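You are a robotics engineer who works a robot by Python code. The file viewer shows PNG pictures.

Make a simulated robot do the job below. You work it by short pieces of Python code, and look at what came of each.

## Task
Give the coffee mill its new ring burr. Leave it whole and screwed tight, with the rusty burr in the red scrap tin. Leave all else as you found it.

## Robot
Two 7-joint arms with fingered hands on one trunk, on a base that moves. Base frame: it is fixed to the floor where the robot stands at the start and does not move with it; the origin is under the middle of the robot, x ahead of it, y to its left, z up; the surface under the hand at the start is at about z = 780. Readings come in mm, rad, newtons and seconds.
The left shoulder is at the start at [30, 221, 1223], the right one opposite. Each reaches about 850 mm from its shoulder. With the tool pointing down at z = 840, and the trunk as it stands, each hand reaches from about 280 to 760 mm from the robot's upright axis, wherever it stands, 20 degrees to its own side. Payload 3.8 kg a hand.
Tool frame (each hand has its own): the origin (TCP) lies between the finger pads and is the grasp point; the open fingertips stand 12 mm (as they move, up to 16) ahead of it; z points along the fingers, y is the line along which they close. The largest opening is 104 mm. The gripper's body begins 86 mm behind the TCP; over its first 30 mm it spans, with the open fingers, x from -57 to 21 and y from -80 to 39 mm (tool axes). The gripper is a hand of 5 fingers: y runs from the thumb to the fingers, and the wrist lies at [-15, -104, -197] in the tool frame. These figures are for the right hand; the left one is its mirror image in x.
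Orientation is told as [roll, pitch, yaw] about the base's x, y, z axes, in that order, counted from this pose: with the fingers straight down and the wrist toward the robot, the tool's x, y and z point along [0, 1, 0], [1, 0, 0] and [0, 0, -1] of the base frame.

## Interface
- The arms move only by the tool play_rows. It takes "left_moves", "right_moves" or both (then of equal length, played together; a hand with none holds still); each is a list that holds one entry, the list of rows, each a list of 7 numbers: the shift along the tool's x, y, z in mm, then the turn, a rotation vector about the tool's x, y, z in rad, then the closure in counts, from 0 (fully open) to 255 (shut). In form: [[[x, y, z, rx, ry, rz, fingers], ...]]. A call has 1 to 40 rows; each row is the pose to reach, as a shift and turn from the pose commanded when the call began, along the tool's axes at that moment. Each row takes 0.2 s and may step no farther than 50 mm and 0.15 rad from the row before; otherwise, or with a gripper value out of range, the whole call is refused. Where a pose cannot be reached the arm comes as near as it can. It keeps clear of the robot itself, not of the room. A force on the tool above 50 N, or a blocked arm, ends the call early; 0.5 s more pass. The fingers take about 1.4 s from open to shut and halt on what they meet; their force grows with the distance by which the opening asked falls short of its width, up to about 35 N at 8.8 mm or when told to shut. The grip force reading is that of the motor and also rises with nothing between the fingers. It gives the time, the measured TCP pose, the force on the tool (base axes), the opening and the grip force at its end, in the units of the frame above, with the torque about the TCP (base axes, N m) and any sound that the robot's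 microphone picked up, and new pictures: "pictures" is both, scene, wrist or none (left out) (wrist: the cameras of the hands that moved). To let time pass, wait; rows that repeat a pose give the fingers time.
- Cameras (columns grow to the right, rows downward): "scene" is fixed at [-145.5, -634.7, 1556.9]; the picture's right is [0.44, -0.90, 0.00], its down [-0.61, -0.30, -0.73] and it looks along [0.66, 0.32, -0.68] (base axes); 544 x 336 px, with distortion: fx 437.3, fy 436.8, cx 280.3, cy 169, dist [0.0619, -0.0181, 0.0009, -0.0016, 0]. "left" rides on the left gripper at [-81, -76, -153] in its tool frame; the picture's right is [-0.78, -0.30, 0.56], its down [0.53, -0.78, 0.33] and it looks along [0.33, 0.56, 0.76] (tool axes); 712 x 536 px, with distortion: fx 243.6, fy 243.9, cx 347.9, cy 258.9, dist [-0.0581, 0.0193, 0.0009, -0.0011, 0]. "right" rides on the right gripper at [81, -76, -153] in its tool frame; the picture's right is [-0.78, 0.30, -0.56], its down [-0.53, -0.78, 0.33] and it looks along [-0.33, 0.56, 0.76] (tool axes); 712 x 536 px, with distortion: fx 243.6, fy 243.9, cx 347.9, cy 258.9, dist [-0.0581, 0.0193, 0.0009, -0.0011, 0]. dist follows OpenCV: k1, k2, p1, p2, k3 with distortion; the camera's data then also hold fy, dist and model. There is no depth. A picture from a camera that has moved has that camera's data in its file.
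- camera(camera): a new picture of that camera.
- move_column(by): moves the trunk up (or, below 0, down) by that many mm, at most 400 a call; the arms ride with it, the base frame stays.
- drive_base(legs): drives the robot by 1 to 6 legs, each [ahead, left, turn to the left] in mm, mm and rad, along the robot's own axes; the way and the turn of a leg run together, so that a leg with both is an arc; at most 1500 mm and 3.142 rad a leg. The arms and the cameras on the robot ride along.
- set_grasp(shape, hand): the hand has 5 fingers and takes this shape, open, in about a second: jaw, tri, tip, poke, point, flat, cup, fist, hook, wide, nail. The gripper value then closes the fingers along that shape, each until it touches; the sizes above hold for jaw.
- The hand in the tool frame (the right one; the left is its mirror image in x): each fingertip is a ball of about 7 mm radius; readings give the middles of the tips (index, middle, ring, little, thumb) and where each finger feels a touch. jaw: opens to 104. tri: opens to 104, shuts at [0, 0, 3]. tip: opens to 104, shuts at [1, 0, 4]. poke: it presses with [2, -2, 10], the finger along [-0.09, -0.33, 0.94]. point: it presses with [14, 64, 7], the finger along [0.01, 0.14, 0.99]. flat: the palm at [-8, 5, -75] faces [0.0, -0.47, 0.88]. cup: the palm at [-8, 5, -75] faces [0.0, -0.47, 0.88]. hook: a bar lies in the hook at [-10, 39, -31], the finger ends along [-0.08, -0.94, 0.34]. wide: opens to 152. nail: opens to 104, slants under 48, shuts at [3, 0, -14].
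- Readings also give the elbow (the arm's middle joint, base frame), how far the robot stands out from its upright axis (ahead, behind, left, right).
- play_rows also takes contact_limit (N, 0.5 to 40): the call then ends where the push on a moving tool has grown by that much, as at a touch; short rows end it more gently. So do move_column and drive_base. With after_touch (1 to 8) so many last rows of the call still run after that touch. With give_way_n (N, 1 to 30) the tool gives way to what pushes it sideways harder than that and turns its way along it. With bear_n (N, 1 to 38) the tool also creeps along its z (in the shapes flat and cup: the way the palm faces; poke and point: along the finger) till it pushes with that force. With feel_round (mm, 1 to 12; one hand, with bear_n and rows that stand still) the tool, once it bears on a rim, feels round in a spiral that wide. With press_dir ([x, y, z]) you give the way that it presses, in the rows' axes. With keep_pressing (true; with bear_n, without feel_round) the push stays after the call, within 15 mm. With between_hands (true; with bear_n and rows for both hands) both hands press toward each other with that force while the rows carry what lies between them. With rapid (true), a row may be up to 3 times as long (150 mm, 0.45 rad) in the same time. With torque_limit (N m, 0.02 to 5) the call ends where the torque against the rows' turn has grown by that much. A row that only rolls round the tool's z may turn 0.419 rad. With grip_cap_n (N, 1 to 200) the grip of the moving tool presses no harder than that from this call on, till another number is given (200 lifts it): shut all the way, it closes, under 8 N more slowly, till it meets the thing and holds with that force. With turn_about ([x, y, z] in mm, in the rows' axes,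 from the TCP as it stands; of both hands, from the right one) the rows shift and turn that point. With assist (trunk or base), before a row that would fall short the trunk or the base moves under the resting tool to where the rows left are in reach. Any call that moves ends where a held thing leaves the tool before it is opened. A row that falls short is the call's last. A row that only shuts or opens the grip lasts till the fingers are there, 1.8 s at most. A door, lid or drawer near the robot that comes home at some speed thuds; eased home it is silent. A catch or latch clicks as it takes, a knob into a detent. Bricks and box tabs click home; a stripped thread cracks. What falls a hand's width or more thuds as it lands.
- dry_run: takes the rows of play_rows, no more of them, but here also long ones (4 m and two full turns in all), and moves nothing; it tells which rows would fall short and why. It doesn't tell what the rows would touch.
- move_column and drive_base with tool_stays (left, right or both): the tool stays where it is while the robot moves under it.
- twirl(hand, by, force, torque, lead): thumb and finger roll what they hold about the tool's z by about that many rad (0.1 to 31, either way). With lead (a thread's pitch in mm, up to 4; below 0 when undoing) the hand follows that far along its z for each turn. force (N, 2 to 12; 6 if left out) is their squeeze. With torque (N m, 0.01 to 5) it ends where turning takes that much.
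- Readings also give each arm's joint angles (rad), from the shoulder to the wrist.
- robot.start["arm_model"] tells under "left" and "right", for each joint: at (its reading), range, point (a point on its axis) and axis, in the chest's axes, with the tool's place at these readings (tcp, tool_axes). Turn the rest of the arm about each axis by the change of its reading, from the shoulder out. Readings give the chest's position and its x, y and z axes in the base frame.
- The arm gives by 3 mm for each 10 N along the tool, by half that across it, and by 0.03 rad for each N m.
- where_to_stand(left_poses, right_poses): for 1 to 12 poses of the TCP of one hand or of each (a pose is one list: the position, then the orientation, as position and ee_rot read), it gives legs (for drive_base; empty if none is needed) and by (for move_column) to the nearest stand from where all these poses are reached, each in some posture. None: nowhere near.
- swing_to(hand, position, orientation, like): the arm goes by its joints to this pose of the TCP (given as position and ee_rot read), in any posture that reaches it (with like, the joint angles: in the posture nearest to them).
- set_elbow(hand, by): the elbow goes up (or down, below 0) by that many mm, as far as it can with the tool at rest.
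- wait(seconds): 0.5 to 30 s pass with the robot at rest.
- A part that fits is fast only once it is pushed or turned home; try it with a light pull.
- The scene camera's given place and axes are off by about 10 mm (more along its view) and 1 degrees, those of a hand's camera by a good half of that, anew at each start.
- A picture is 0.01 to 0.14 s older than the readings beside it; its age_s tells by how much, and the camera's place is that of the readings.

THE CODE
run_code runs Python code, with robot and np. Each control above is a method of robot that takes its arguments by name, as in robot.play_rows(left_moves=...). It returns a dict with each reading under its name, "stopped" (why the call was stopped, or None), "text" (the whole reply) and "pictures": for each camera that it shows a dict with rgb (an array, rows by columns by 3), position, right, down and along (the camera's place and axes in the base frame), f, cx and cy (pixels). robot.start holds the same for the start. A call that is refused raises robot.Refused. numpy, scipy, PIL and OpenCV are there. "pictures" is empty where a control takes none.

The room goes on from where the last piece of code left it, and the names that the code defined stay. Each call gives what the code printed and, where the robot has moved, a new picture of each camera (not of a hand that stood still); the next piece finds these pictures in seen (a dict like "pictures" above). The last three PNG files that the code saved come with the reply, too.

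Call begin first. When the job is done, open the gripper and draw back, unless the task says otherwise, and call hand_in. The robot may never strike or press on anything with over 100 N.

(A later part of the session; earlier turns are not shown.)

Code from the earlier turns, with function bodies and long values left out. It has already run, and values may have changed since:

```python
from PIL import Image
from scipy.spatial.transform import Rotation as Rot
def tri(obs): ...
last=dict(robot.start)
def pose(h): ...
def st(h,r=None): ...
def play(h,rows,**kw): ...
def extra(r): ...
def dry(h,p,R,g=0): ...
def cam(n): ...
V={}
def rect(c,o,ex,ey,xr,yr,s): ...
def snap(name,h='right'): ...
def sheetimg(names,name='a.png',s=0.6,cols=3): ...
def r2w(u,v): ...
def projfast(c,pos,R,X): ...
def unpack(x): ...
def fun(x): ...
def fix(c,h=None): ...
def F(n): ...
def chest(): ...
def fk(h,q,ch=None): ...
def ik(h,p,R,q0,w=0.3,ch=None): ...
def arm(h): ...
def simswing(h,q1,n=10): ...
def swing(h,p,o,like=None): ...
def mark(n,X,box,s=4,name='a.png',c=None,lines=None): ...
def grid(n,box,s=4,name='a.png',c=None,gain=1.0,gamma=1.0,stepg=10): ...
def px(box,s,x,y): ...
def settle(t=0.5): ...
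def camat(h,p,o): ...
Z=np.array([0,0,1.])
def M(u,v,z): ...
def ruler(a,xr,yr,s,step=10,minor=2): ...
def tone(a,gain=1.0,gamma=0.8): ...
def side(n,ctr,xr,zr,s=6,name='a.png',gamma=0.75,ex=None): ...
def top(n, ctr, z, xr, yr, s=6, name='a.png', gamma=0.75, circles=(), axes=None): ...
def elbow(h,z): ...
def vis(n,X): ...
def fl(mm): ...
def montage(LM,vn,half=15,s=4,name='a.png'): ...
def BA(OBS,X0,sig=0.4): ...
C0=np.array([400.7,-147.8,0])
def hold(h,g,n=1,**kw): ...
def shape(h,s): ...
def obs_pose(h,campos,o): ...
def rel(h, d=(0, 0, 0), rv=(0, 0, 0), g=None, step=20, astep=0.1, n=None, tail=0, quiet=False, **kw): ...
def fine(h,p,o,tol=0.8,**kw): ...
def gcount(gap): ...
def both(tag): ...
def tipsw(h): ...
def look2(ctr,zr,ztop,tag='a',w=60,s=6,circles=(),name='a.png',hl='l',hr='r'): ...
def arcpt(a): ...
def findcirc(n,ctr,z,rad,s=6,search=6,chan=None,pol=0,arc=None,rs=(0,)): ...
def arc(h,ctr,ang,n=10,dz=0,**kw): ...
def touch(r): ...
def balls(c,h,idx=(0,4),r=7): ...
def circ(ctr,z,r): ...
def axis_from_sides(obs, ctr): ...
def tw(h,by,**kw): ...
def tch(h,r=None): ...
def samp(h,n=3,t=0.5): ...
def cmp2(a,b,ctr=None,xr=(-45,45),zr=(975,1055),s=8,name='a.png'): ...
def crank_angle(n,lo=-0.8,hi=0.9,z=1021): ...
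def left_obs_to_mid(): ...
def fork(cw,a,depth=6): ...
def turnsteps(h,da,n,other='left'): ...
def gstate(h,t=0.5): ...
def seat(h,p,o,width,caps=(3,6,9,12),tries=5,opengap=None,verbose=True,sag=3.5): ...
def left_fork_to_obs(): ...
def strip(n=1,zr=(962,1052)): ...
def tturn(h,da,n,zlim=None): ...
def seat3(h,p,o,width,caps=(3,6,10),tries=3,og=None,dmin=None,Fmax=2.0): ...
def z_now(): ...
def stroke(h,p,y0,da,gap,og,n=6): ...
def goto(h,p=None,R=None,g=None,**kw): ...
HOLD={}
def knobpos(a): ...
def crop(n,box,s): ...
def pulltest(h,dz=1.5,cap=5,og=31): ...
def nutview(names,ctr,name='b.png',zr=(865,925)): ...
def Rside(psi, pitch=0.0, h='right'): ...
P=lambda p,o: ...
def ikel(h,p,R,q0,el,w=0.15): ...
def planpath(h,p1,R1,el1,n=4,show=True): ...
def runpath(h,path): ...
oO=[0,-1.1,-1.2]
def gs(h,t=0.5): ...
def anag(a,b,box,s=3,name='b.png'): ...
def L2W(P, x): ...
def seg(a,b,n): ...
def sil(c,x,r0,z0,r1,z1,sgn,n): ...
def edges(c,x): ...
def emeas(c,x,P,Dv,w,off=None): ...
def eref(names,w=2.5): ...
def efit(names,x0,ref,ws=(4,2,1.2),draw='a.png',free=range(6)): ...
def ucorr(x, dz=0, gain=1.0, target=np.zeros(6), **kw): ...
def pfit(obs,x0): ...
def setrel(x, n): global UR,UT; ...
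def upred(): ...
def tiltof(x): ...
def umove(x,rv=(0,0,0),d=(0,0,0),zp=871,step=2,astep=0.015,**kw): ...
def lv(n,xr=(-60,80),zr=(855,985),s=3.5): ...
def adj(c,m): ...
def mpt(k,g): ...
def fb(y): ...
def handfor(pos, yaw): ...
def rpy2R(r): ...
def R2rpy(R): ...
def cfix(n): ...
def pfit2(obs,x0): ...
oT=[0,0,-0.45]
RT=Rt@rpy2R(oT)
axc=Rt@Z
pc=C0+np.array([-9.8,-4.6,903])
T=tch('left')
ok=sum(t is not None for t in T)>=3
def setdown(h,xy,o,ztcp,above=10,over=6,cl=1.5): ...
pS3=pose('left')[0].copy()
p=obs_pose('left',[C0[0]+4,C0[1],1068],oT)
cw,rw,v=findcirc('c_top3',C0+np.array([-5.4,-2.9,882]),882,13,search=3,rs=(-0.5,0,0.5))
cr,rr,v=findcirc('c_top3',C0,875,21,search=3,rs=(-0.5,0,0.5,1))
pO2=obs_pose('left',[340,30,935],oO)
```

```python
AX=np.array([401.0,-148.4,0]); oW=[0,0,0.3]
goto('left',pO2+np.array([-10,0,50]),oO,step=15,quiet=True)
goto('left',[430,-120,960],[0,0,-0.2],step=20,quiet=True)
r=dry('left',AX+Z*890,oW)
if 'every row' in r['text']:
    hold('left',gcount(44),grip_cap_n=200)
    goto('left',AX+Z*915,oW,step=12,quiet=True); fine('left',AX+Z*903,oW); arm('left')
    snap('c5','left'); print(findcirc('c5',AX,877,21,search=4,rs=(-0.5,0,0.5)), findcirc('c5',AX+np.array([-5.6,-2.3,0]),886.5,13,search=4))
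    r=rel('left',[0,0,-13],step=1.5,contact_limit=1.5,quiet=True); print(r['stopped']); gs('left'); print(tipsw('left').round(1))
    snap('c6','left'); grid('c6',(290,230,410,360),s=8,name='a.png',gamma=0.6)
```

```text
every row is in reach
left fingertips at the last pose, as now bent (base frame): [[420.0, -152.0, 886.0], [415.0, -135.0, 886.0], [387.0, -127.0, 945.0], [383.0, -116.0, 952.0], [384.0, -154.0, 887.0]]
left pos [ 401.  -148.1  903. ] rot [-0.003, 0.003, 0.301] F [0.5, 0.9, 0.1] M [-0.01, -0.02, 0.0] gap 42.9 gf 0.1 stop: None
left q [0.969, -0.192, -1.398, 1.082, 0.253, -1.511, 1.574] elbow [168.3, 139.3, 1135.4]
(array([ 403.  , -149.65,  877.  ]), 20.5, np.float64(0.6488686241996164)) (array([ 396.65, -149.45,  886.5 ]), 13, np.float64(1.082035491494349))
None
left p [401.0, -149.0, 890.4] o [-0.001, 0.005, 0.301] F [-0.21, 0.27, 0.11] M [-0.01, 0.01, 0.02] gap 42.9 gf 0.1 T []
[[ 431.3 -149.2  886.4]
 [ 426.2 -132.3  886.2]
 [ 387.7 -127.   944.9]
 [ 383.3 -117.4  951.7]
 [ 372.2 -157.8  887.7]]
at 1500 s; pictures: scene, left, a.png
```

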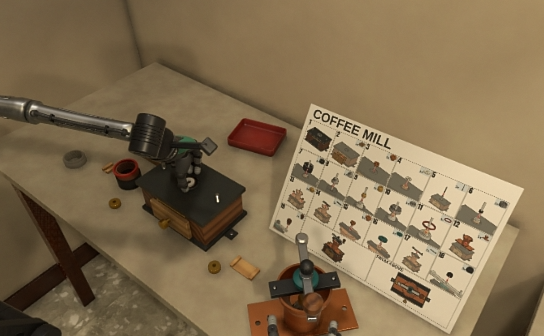

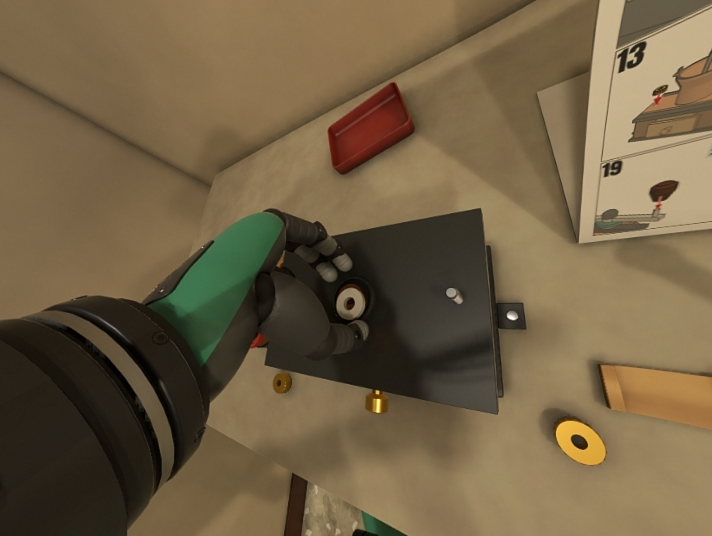

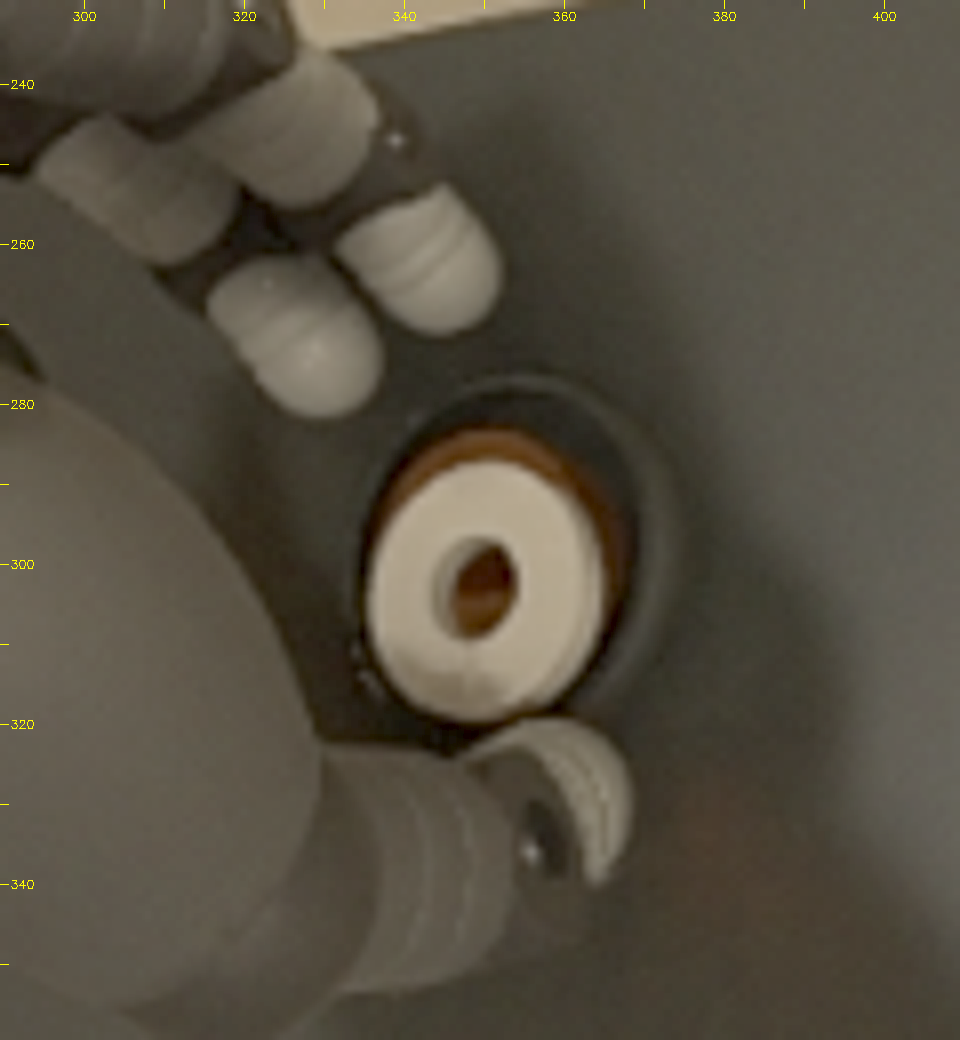

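```python
fine('left',AX+np.array([0.2,0,889.3]),oW)
play('left',[[0,0,0,0,0,0,int(g)] for g in np.linspace(gcount(42),gcount(27),12)],grip_cap_n=2); gs('left'); print(last['left_fingertips'])
snap('c7','left')
hold('left',gcount(20),grip_cap_n=2); gs('left'); print(last['left_fingertips'])
snap('c8','left')
Image.fromarray(np.hstack([grid(n,(305,250,390,345),s=8,name=None,gamma=0.6) for n in ('c7','c8')])).save('a.png')
```

```text
left pos [ 401.  -147.9  889.5] rot [-0.002, 0.003, 0.303] F [0.4, -1.0, -0.4] M [-0.01, -0.02, 0.01] gap 42.9 gf 0.0 stop: None
left p [400.9, -147.9, 889.5] o [-0.002, 0.003, 0.303] F [-0.02, 0.01, -0.02] M [-0.02, 0.03, -0.05] gap 25.9 gf 0.1 T []
[[-9.4, 20.3, 4.4], [8.6, 20.6, 3.9], [24.9, -6.5, -54.5], [35.4, -7.8, -61.3], [-0.5, -21.5, 2.7]]
left p [400.9, -147.9, 889.5] o [-0.001, 0.003, 0.301] F [0.07, -0.16, 0.26] M [0.02, 0.04, 0.02] gap 21.5 gf 2.1 T [None, [8.2, 14.4, 4.3], None, None, [-0.3, -11.1, 4.3]]
[[-9.2, 16.0, 3.8], [8.9, 18.2, 3.8], [24.4, -7.4, -58.9], [37.0, -6.6, -65.2], [-0.8, -17.1, 3.0]]
at 1508 s; pictures: scene, left, a.png
```

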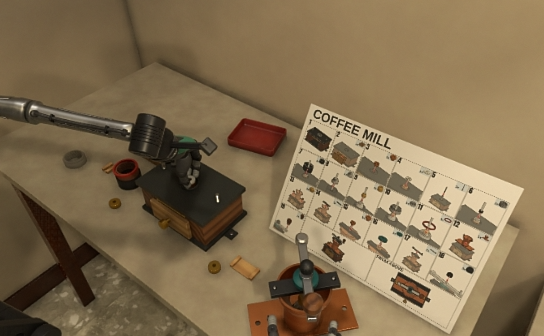

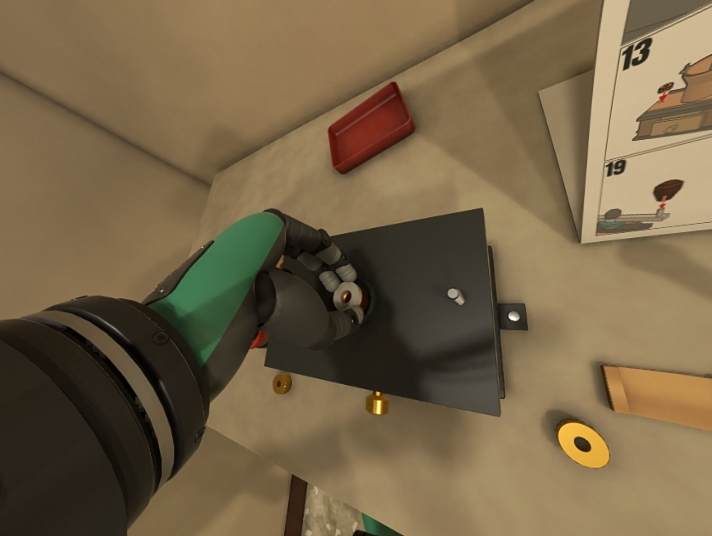

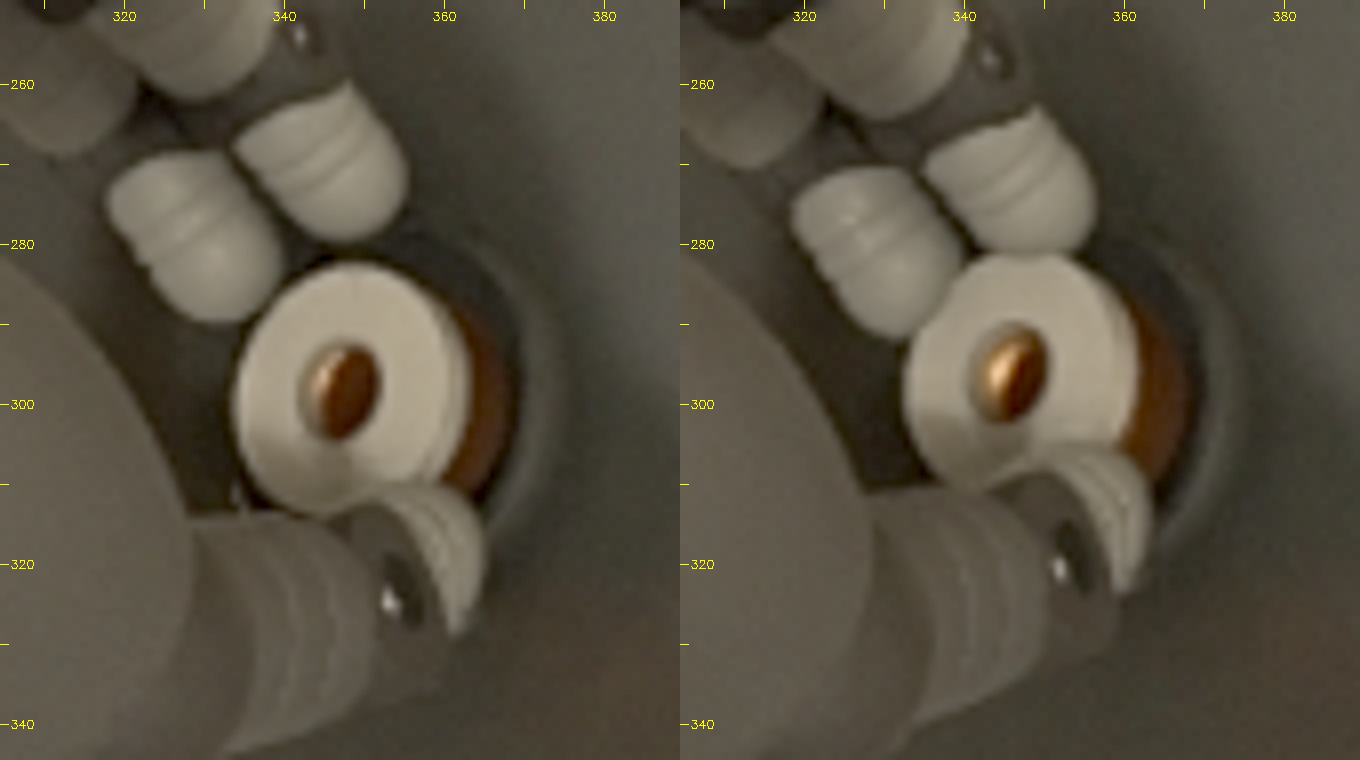

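```python
for n in ('c5','c6','c7','c8'):
    w_=findcirc(n,AX,886.5,13,search=8,rs=(0,)); h_=findcirc(n,w_[0],886.5,5.5,search=2); r_=findcirc(n,AX,877,21,search=4,arc=(-1.2,1.0)); print(n,w_[0],h_[0],r_[0])
Image.fromarray(np.hstack([top(n,AX,z,(-28,28),(-28,28),s=10,name=None,circles=cs,gamma=0.5) for n,z,cs in (('c8',886.5,(13,5.5)),('c8',882.5,(13,)),('c8',877,(21,18)))])).save('a.png')
```

```text
c5 [ 396.75 -149.15  886.5 ] [ 396.5 -149.4  886.5] [ 404.75 -144.4   877.  ]
c6 [ 396.75 -148.9   886.5 ] [ 396.75 -148.9   886.5 ] [ 403.25 -144.4   877.  ]
c7 [ 400.25 -149.15  886.5 ] [ 400.   -149.15  886.5 ] [ 401.   -144.65  877.  ]
c8 [ 402.25 -147.9   886.5 ] [ 402.  -147.9  886.5] [ 400.5 -144.9  877. ]
at 1508 s; pictures: a.png
```

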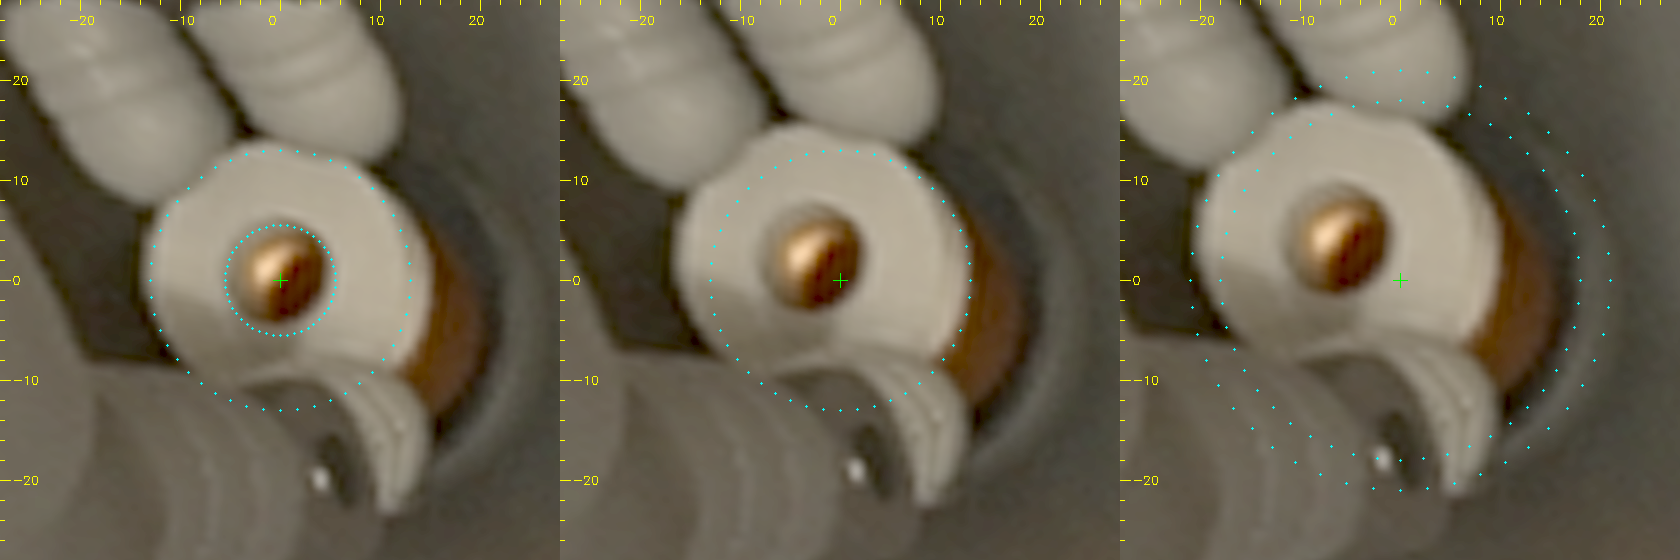

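```python
hold('left',gcount(36),grip_cap_n=200)
rel('left',[0,0,30],step=6,quiet=True)
def topview(name,z=1068,d=(4,0)):
    p=obs_pose('left',[C0[0]+d[0]+4,C0[1]+d[1],z],oT)
    goto('left',p+Z*30,oT,step=20,quiet=True); goto('left',p,oT,step=10,contact_limit=3,quiet=True); settle(); snap(name,'left'); print(F(name)['position'])
topview('c_top4')
print(findcirc('c_top4',AX,886.5,13,search=4,rs=(-0.5,0,0.5)),findcirc('c_top4',AX,886.5,5.5,search=4,rs=(-0.5,0,0.5)),findcirc('c_top4',AX,876,21,search=3,rs=(-0.5,0,0.5,1)))
top('c_top4',AX,884,(-30,30),(-30,30),s=14,name='a.png',circles=(5.5,13,21),gamma=0.55)
```

```text
[ 399.187 -146.119 1075.98 ]
(array([ 403.25, -146.9 ,  886.5 ]), 13.5, np.float64(1.425074376906797)) (array([ 403.5, -146.9,  886.5]), 5.5, np.float64(1.6374866495520863)) (array([ 402.5, -147.4,  876. ]), 21.5, np.float64(1.2203926488958978))
at 1514 s; pictures: scene, left, a.png
```

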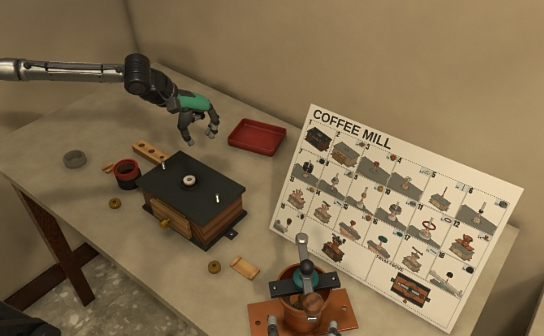

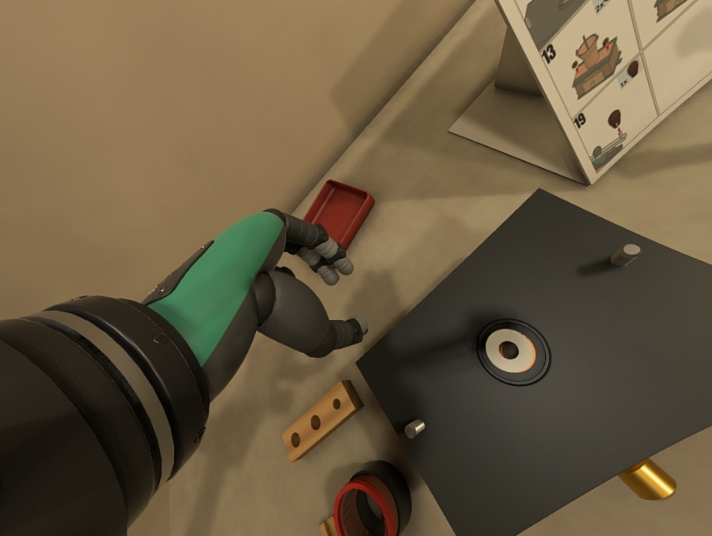

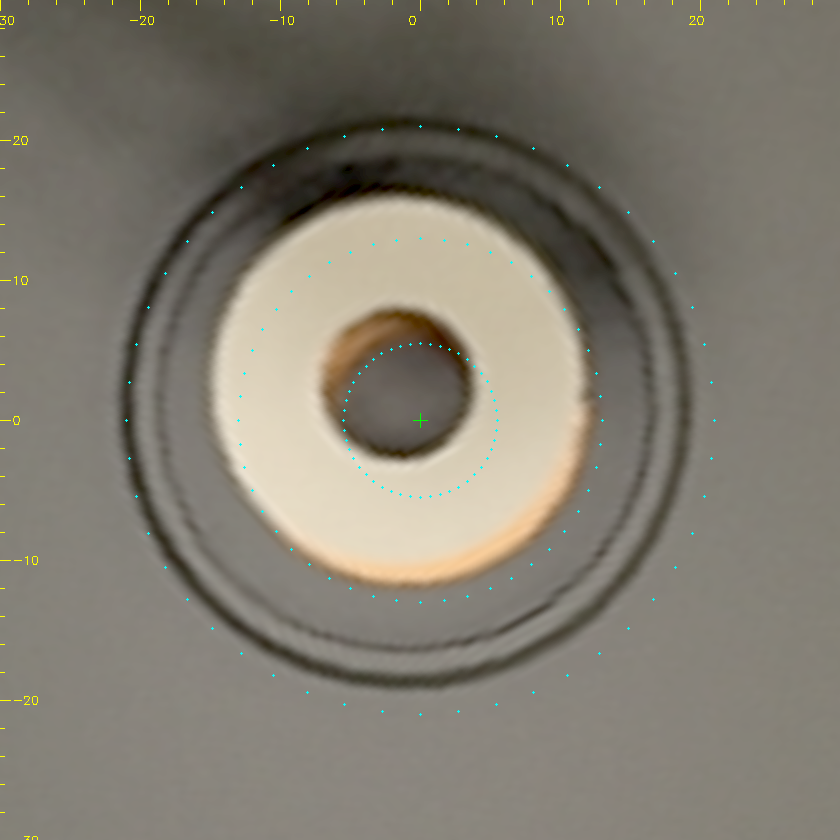

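```python
oW=[0,0,0.45]; ty=rpy2R(oW)[:,1]
pw=AX+np.array([0.3,0.3,889.3])-ty*4.5
hold('left',gcount(46),grip_cap_n=200)
goto('left',[430,-120,950],[0,0,-0.1],step=20,quiet=True)
r=dry('left',pw,oW)
goto('left',pw+Z*20,oW,step=12,quiet=True); goto('left',pw,oW,step=3,contact_limit=1.5,quiet=True); fine('left',pw,oW)
def wmeas(n):
    c=V[n]; c=dict(c); 
    for k in ('position','right','down','along'): c[k]=V['w_a'][k]
    return findcirc(fix(c),AX,886.5,5.5,s=10,search=5)[0]
snap('w_a','left'); w0=wmeas('w_a'); print(w0)
g=gcount(40)
for i in range(9):
    hold('left',g); snap('w_b','left'); w1=wmeas('w_b'); d=w1-w0; print(g,last['left_finger_gap'],last['left_position'],d[:2].round(2),round(-d@ty,2))
    if -d@ty>1.05: break
    g+=4 if -d@ty<0.2 else 2
```

```text
every row is in reach
left fingertips at the last pose, as now bent (base frame): [[428.0, -145.0, 884.0], [420.0, -128.0, 884.0], [380.0, -130.0, 944.0], [374.0, -120.0, 951.0], [369.0, -163.0, 885.0]]
left pos [ 397.1 -149.4  889.6] rot [-0.002, -0.002, 0.454] F [0.0, 0.1, -0.1] M [-0.01, -0.04, -0.01] gap 45.1 gf 0.0 stop: None
[ 404.  -147.4  886.5]
157 40.9 [397.1, -149.5, 889.3] [0.   0.25] -0.11
161 39.7 [397.1, -149.5, 889.3] [0.   0.25] -0.11
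165 33.2 [397.1, -149.5, 889.3] [0.   0.25] -0.11
169 34.6 [397.1, -149.5, 889.3] [0.   0.25] -0.11
173 33.7 [397.1, -149.5, 889.3] [0.   0.25] -0.11
177 32.1 [397.2, -149.5, 889.3] [0.   0.25] -0.11
181 29.9 [397.1, -149.5, 889.3] [-2.   -0.25] 1.91
at 1526 s; pictures: scene, left
```

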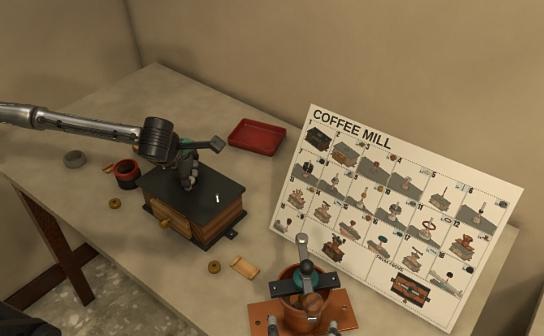

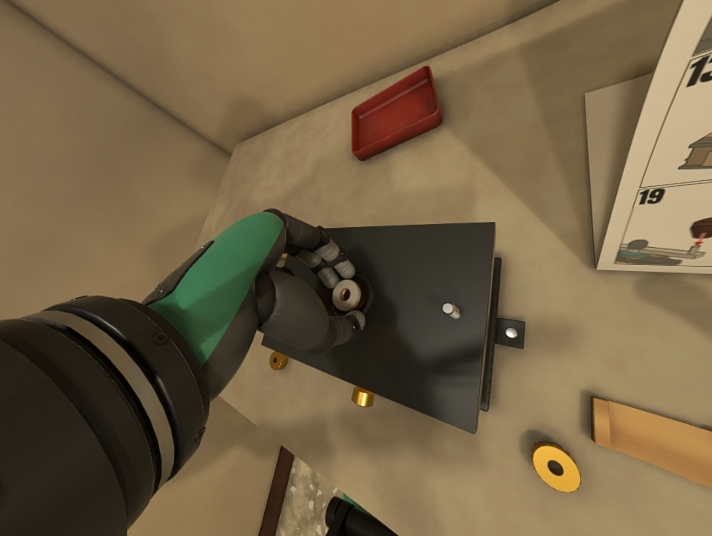

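```python
hold('left',gcount(42),grip_cap_n=200)
rel('left',[0,0,30],step=6,quiet=True)
topview('c_top5')
print(findcirc('c_top5',AX,886.5,13,search=4,rs=(-0.5,0,0.5)),findcirc('c_top5',AX,886.5,5.5,search=4,rs=(-0.5,0,0.5)),findcirc('c_top5',AX,876,21,search=3,rs=(-0.5,0,0.5,1)))
top('c_top5',AX,884,(-30,30),(-30,30),s=14,name='a.png',circles=(),gamma=0.55)
```

```text
[ 400.886 -146.535 1076.979]
(array([ 400.75, -146.4 ,  886.5 ]), 13, np.float64(1.4983880295936456)) (array([ 400.75, -146.4 ,  886.5 ]), 5.5, np.float64(1.6803332259446093)) (array([ 401.5 , -146.65,  876.  ]), 21.5, np.float64(1.2215420819933136))
at 1533 s; pictures: scene, left, a.png
```

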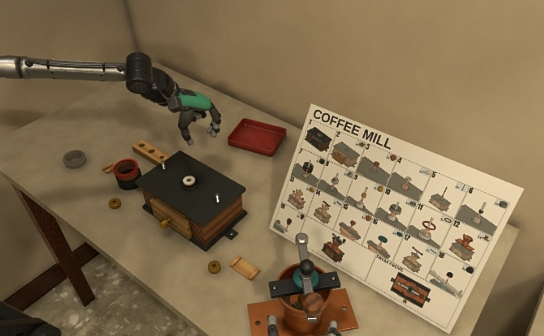

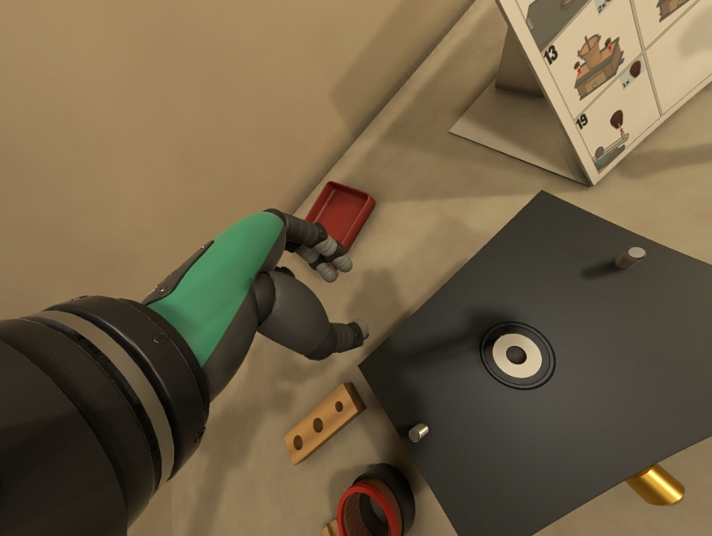

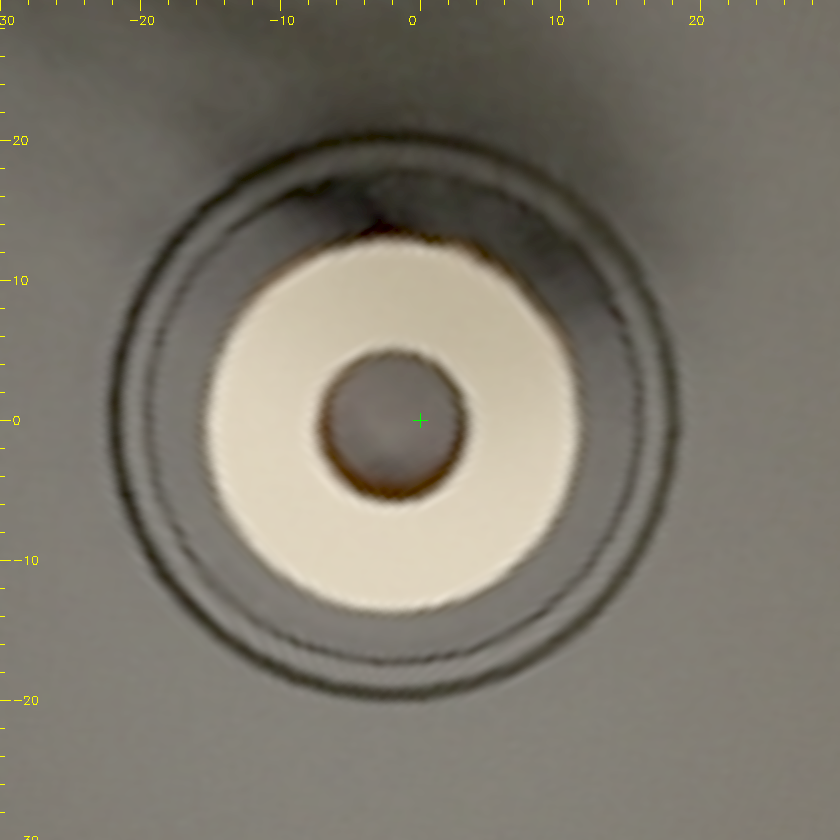

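```python
AX=np.array([401.2,-147.0,0])
goto('left',[470,0,960],oT,step=25,quiet=True)
hold('left',gcount(74))
S3=np.array([413.6,53.9,0])
goto('left',S3+Z*875,oT,step=15,quiet=True); settle(); snap('d0','left')
print(findcirc('d0',S3,834,29,search=5,rs=(-0.5,0,0.5)))
goto('left',S3+np.array([60,30,850]),oT,step=15,quiet=True); settle(); snap('d1','left')
print(findcirc('d1',S3,834,29,search=5,rs=(-0.5,0,0.5)))
Image.fromarray(np.hstack([top(n,S3,834,(-45,45),(-45,45),s=8,name=None,circles=(29,24),gamma=0.6) for n in ('d0','d1')])).save('a.png')
```

```text
(array([414.35,  53.4 , 834.  ]), 28.5, np.float64(0.6837987894663162))
(array([412.35,  52.4 , 834.  ]), 29.5, np.float64(0.7369974826575505))
at 1540 s; pictures: scene, left, a.png
```

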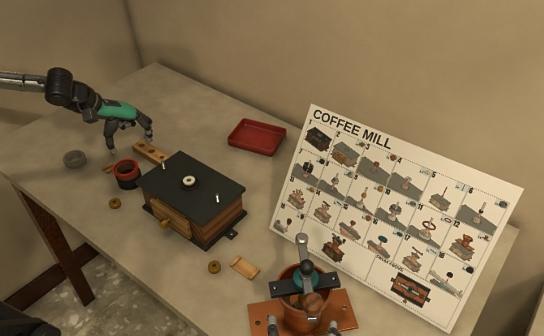

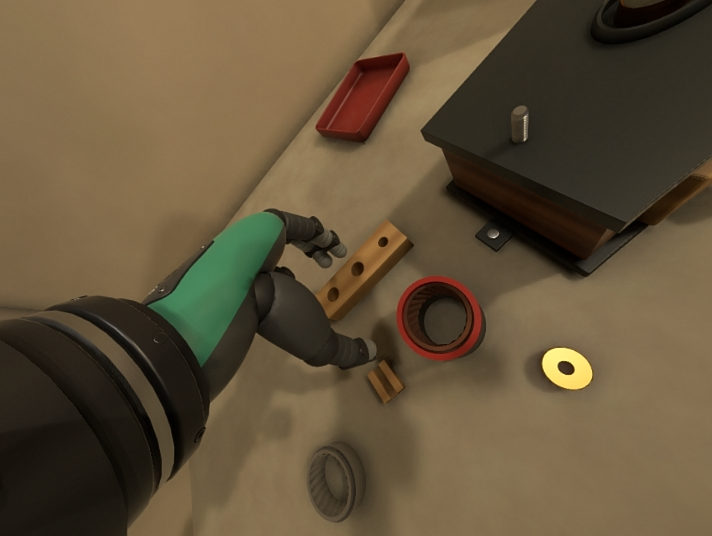

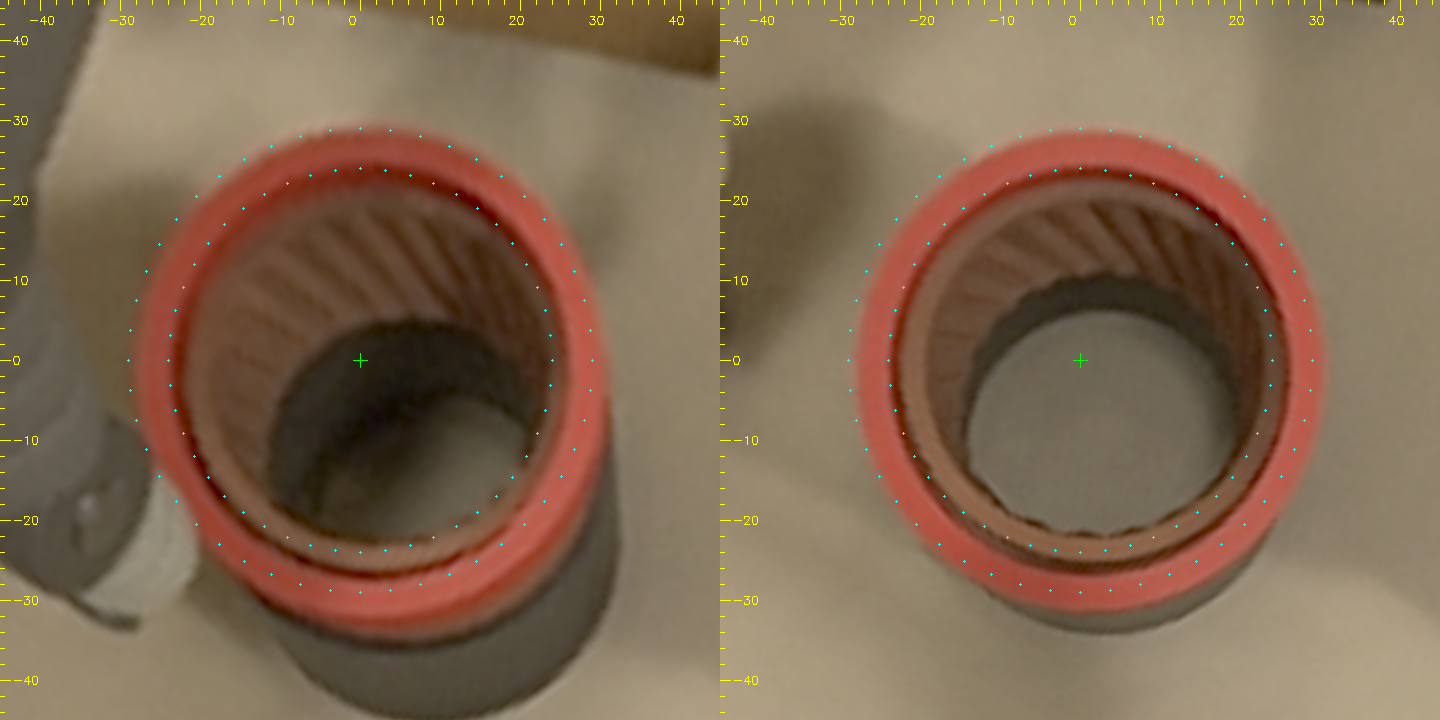

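```python
RT=Rot.from_rotvec([0.02,-0.07,0]).as_matrix()@rpy2R(oT); pk=np.array([413.0,52.8,835.5])
goto('left',pk+Z*35,RT,step=15,quiet=True); hold('left',gcount(70))
goto('left',pk,RT,step=4,contact_limit=2,quiet=True); fine('left',pk,RT)
play('left',[[0,0,0,0,0,0,int(g)] for g in np.linspace(gcount(68),gcount(60),3)],grip_cap_n=2.5)
hold('left',255,grip_cap_n=2.5); gs('left'); hold('left',255,grip_cap_n=4); gs('left')
snap('d2','left')
rel('left',[0,0,15],step=3,quiet=True); gs('left'); snap('d3','left')
Image.fromarray(np.hstack([grid(n,(280,220,420,370),s=5,name=None,gamma=0.6) for n in ('d2','d3')])).save('a.png')
```

```text
left pos [412.5  51.9 836.6] rot [0.049, -0.053, -0.456] F [0.9, -0.5, -0.3] M [-0.03, 0.0, -0.03] gap 69.3 gf 0.0 stop: None
left p [412.3, 51.9, 836.6] o [0.049, -0.053, -0.456] F [-0.3, 0.71, 0.52] M [-0.01, 0.01, -0.03] gap 54.2 gf 2.7 T [[-7.8, 27.4, 3.7], [8.2, 28.1, 4.1], None, None, [1.4, -29.3, 4.4]]
left p [412.3, 51.8, 836.6] o [0.049, -0.053, -0.456] F [-0.45, 0.14, 0.12] M [0.02, 0.0, -0.02] gap 52.7 gf 3.8 T [[-7.5, 27.2, 4.0], [7.5, 28.3, 3.7], None, None, [-0.1, -30.8, 4.2]]
left p [411.9, 51.5, 851.5] o [0.049, -0.053, -0.456] F [-0.25, -0.12, -0.25] M [-0.02, -0.03, -0.02] gap 52.5 gf 3.8 T [[-6.4, 27.1, 4.6], [8.6, 28.3, 4.5], None, None, [0.9, -29.5, 4.7]]
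at 1552 s; pictures: scene, left, a.png
```

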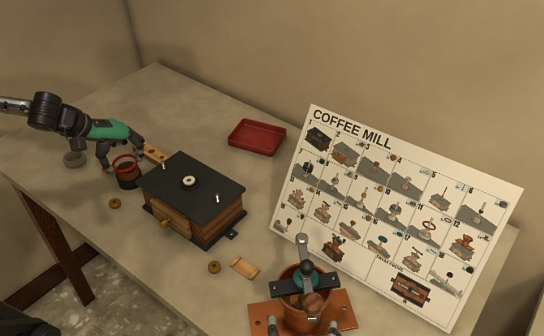

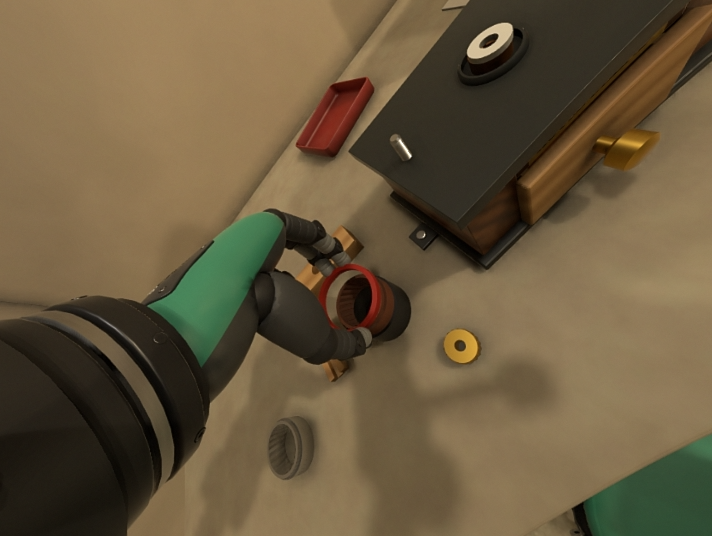

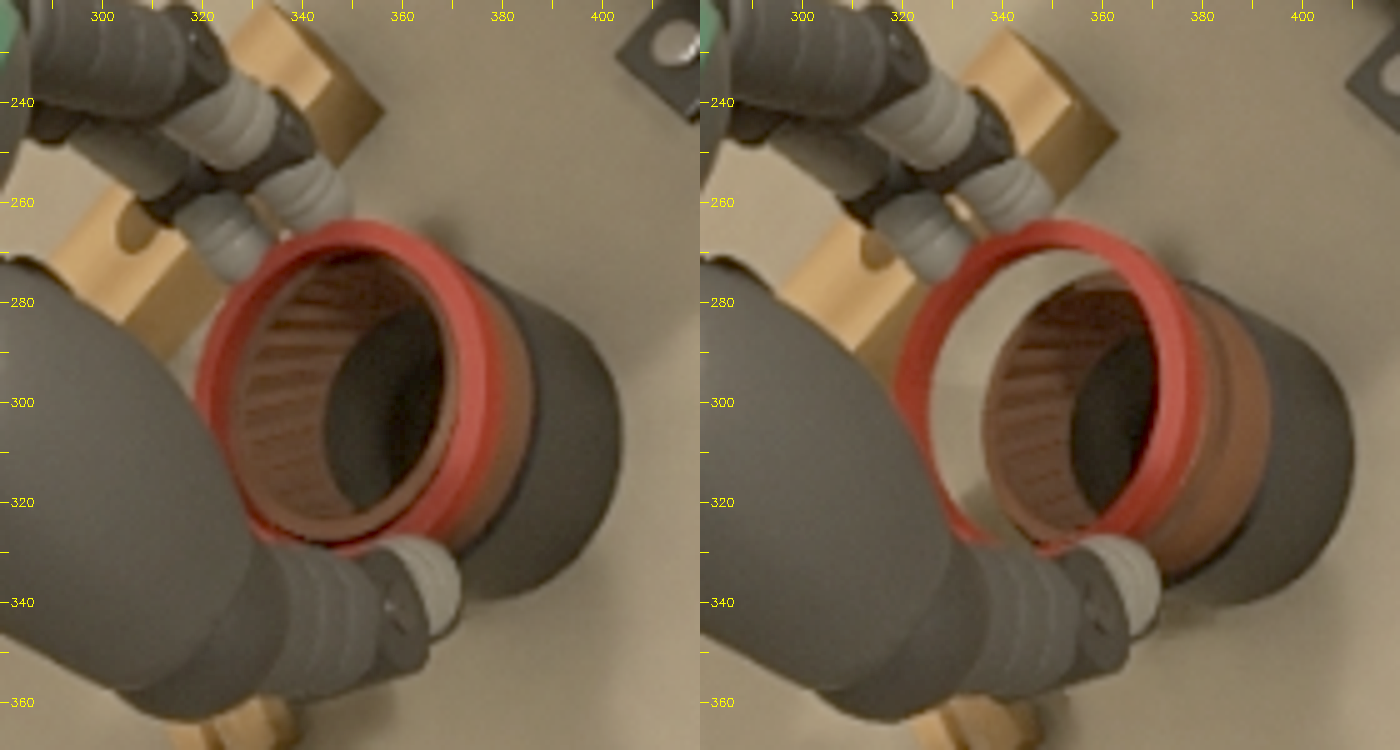

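```python
HOLD['left']=True
oK=[0,0,-0.2]; GK=np.array([515.5,63.7,0])
goto('left',[440,55,860],oK,step=10,quiet=True); goto('left',GK+Z*850,oK,step=15,quiet=True)
setdown('left',GK[:2],oK,809,above=8,over=4,cl=1.2)
HOLD['left']=False
hold('left',gcount(70),grip_cap_n=200); pGK=pose('left')[0].copy()
goto('left',pGK+Z*50,oK,step=10,quiet=True); snap('d4','left'); print(findcirc('d4',GK,807,29.5,search=5,rs=(-0.5,0,0.5)))
goto('left',S3+Z*860,oT,step=15,quiet=True); settle(); snap('d5','left'); print(findcirc('d5',S3,831,23.5,search=5,rs=(-0.5,0,0.5)))
pk=np.array([412.6,52.3,825.5])
goto('left',pk,oT,step=4,contact_limit=2,quiet=True); fine('left',pk,oT)
hold('left',gcount(55))
for c in (3,6): hold('left',255,grip_cap_n=c); gs('left')
rel('left',[0,0,12],step=2,quiet=True); gs('left'); snap('d6','left')
```

```text
left p [514.2, 64.8, 816.9] o [0.002, -0.005, -0.2] F [0.1, 0.27, -0.39] M [-0.02, 0.03, 0.0] gap 52.7 gf 4.0 T [[-6.8, 27.0, 5.5], [8.1, 27.7, 4.3], None, None, [0.9, -30.3, 4.3]]
  stop: True
left p [515.5, 64.4, 810.9] o [0.004, 0.004, -0.203] F [-0.18, 0.31, 0.61] M [0.04, -0.02, 0.0] gap 52.6 gf 3.4 T [[-6.5, 27.1, 4.7], [7.9, 26.9, 4.1], None, None, [0.7, -30.0, 2.5]]
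(array([514.  ,  64.45, 807.  ]), 30.0, np.float64(0.8420191255643884))
(array([415.35,  54.15, 831.  ]), 23.0, np.float64(0.8551780461104617))
left pos [411.4  52.7 825.2] rot [-0.004, 0.002, -0.455] F [0.0, -1.2, -0.4] M [0.0, 0.02, -0.04] gap 70.0 gf 0.0 stop: None
left p [411.4, 52.8, 824.8] o [-0.004, 0.004, -0.455] F [0.11, -0.13, 0.11] M [-0.02, 0.01, -0.03] gap 48.8 gf 2.3 T [[-7.0, 24.8, 3.9], [7.8, 26.2, 3.9], None, None, [1.0, -26.2, 3.1]]
left p [411.4, 52.6, 825.0] o [-0.004, 0.002, -0.455] F [-0.04, 0.11, -0.11] M [-0.02, 0.01, 0.0] gap 47.2 gf 5.9 T [[-8.0, 25.0, 4.0], [7.7, 26.2, 3.5], None, None, [1.1, -27.5, 2.7]]
left p [412.4, 53.1, 838.3] o [-0.004, 0.002, -0.455] F [0.24, -0.11, -1.57] M [-0.02, -0.01, -0.01] gap 47.2 gf 6.0 T [[-7.3, 24.7, 3.2], [7.5, 26.4, 4.0], None, None, [1.3, -26.9, 3.1]]
at 1574 s; pictures: scene, left
```

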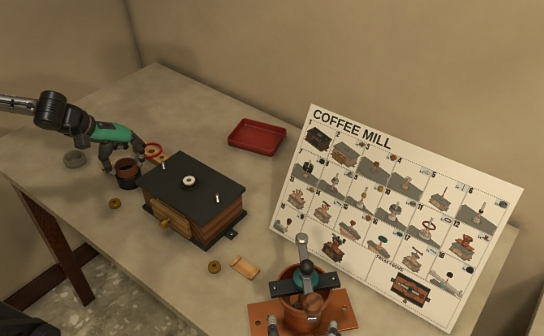

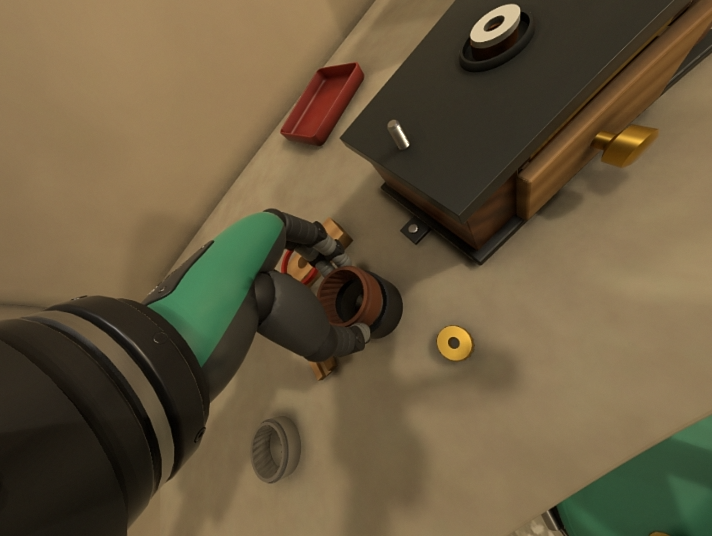

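```python
HOLD['left']=True
rel('left',[0,0,25],step=5,quiet=True); snap('d7','left')
S2=np.array([510,240,0.])
goto('left',S2+Z*862,[0,0,-0.1],step=15,quiet=True)
setdown('left',S2[:2],[0,0,-0.1],797,above=10,over=6,cl=1.8)
HOLD['left']=False
hold('left',gcount(64),grip_cap_n=200); pS2=pose('left')[0].copy()
goto('left',pS2+Z*55,[0,0,-0.1],step=10,quiet=True); snap('d8','left')
hold('left',gcount(74))
goto('left',S3+np.array([60,30,855]),oT,step=20,quiet=True); settle(); snap('d9','left')
print(findcirc('d9',S3,813,29.5,search=5,rs=(-0.5,0,0.5)))
Image.fromarray(np.hstack([top('d9',S3,813,(-45,45),(-45,45),s=8,name=None,circles=(29.5,),gamma=0.45),top('d8',S2,802,(-45,45),(-45,45),s=8,name=None,circles=(23.5,),gamma=0.6)])).save('a.png')
```

```text
left p [509.8, 239.5, 807.5] o [0.001, -0.002, -0.101] F [0.2, 0.53, -1.61] M [-0.01, -0.02, -0.02] gap 47.2 gf 6.0 T [[-7.7, 25.3, 4.2], [7.8, 26.1, 3.4], None, None, [1.8, -26.8, 2.4]]
  stop: True
left p [510.4, 239.3, 798.3] o [0.001, -0.002, -0.101] F [-0.09, 0.14, -1.14] M [-0.02, 0.0, 0.0] gap 47.2 gf 6.5 T [[-6.8, 25.2, 3.9], [8.1, 26.2, 3.7], None, None, [1.1, -27.0, 2.7]]
(array([414.35,  53.65, 813.  ]), 29.5, np.float64(0.8170502303319875))
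at 1590 s; pictures: scene, left, a.png
```

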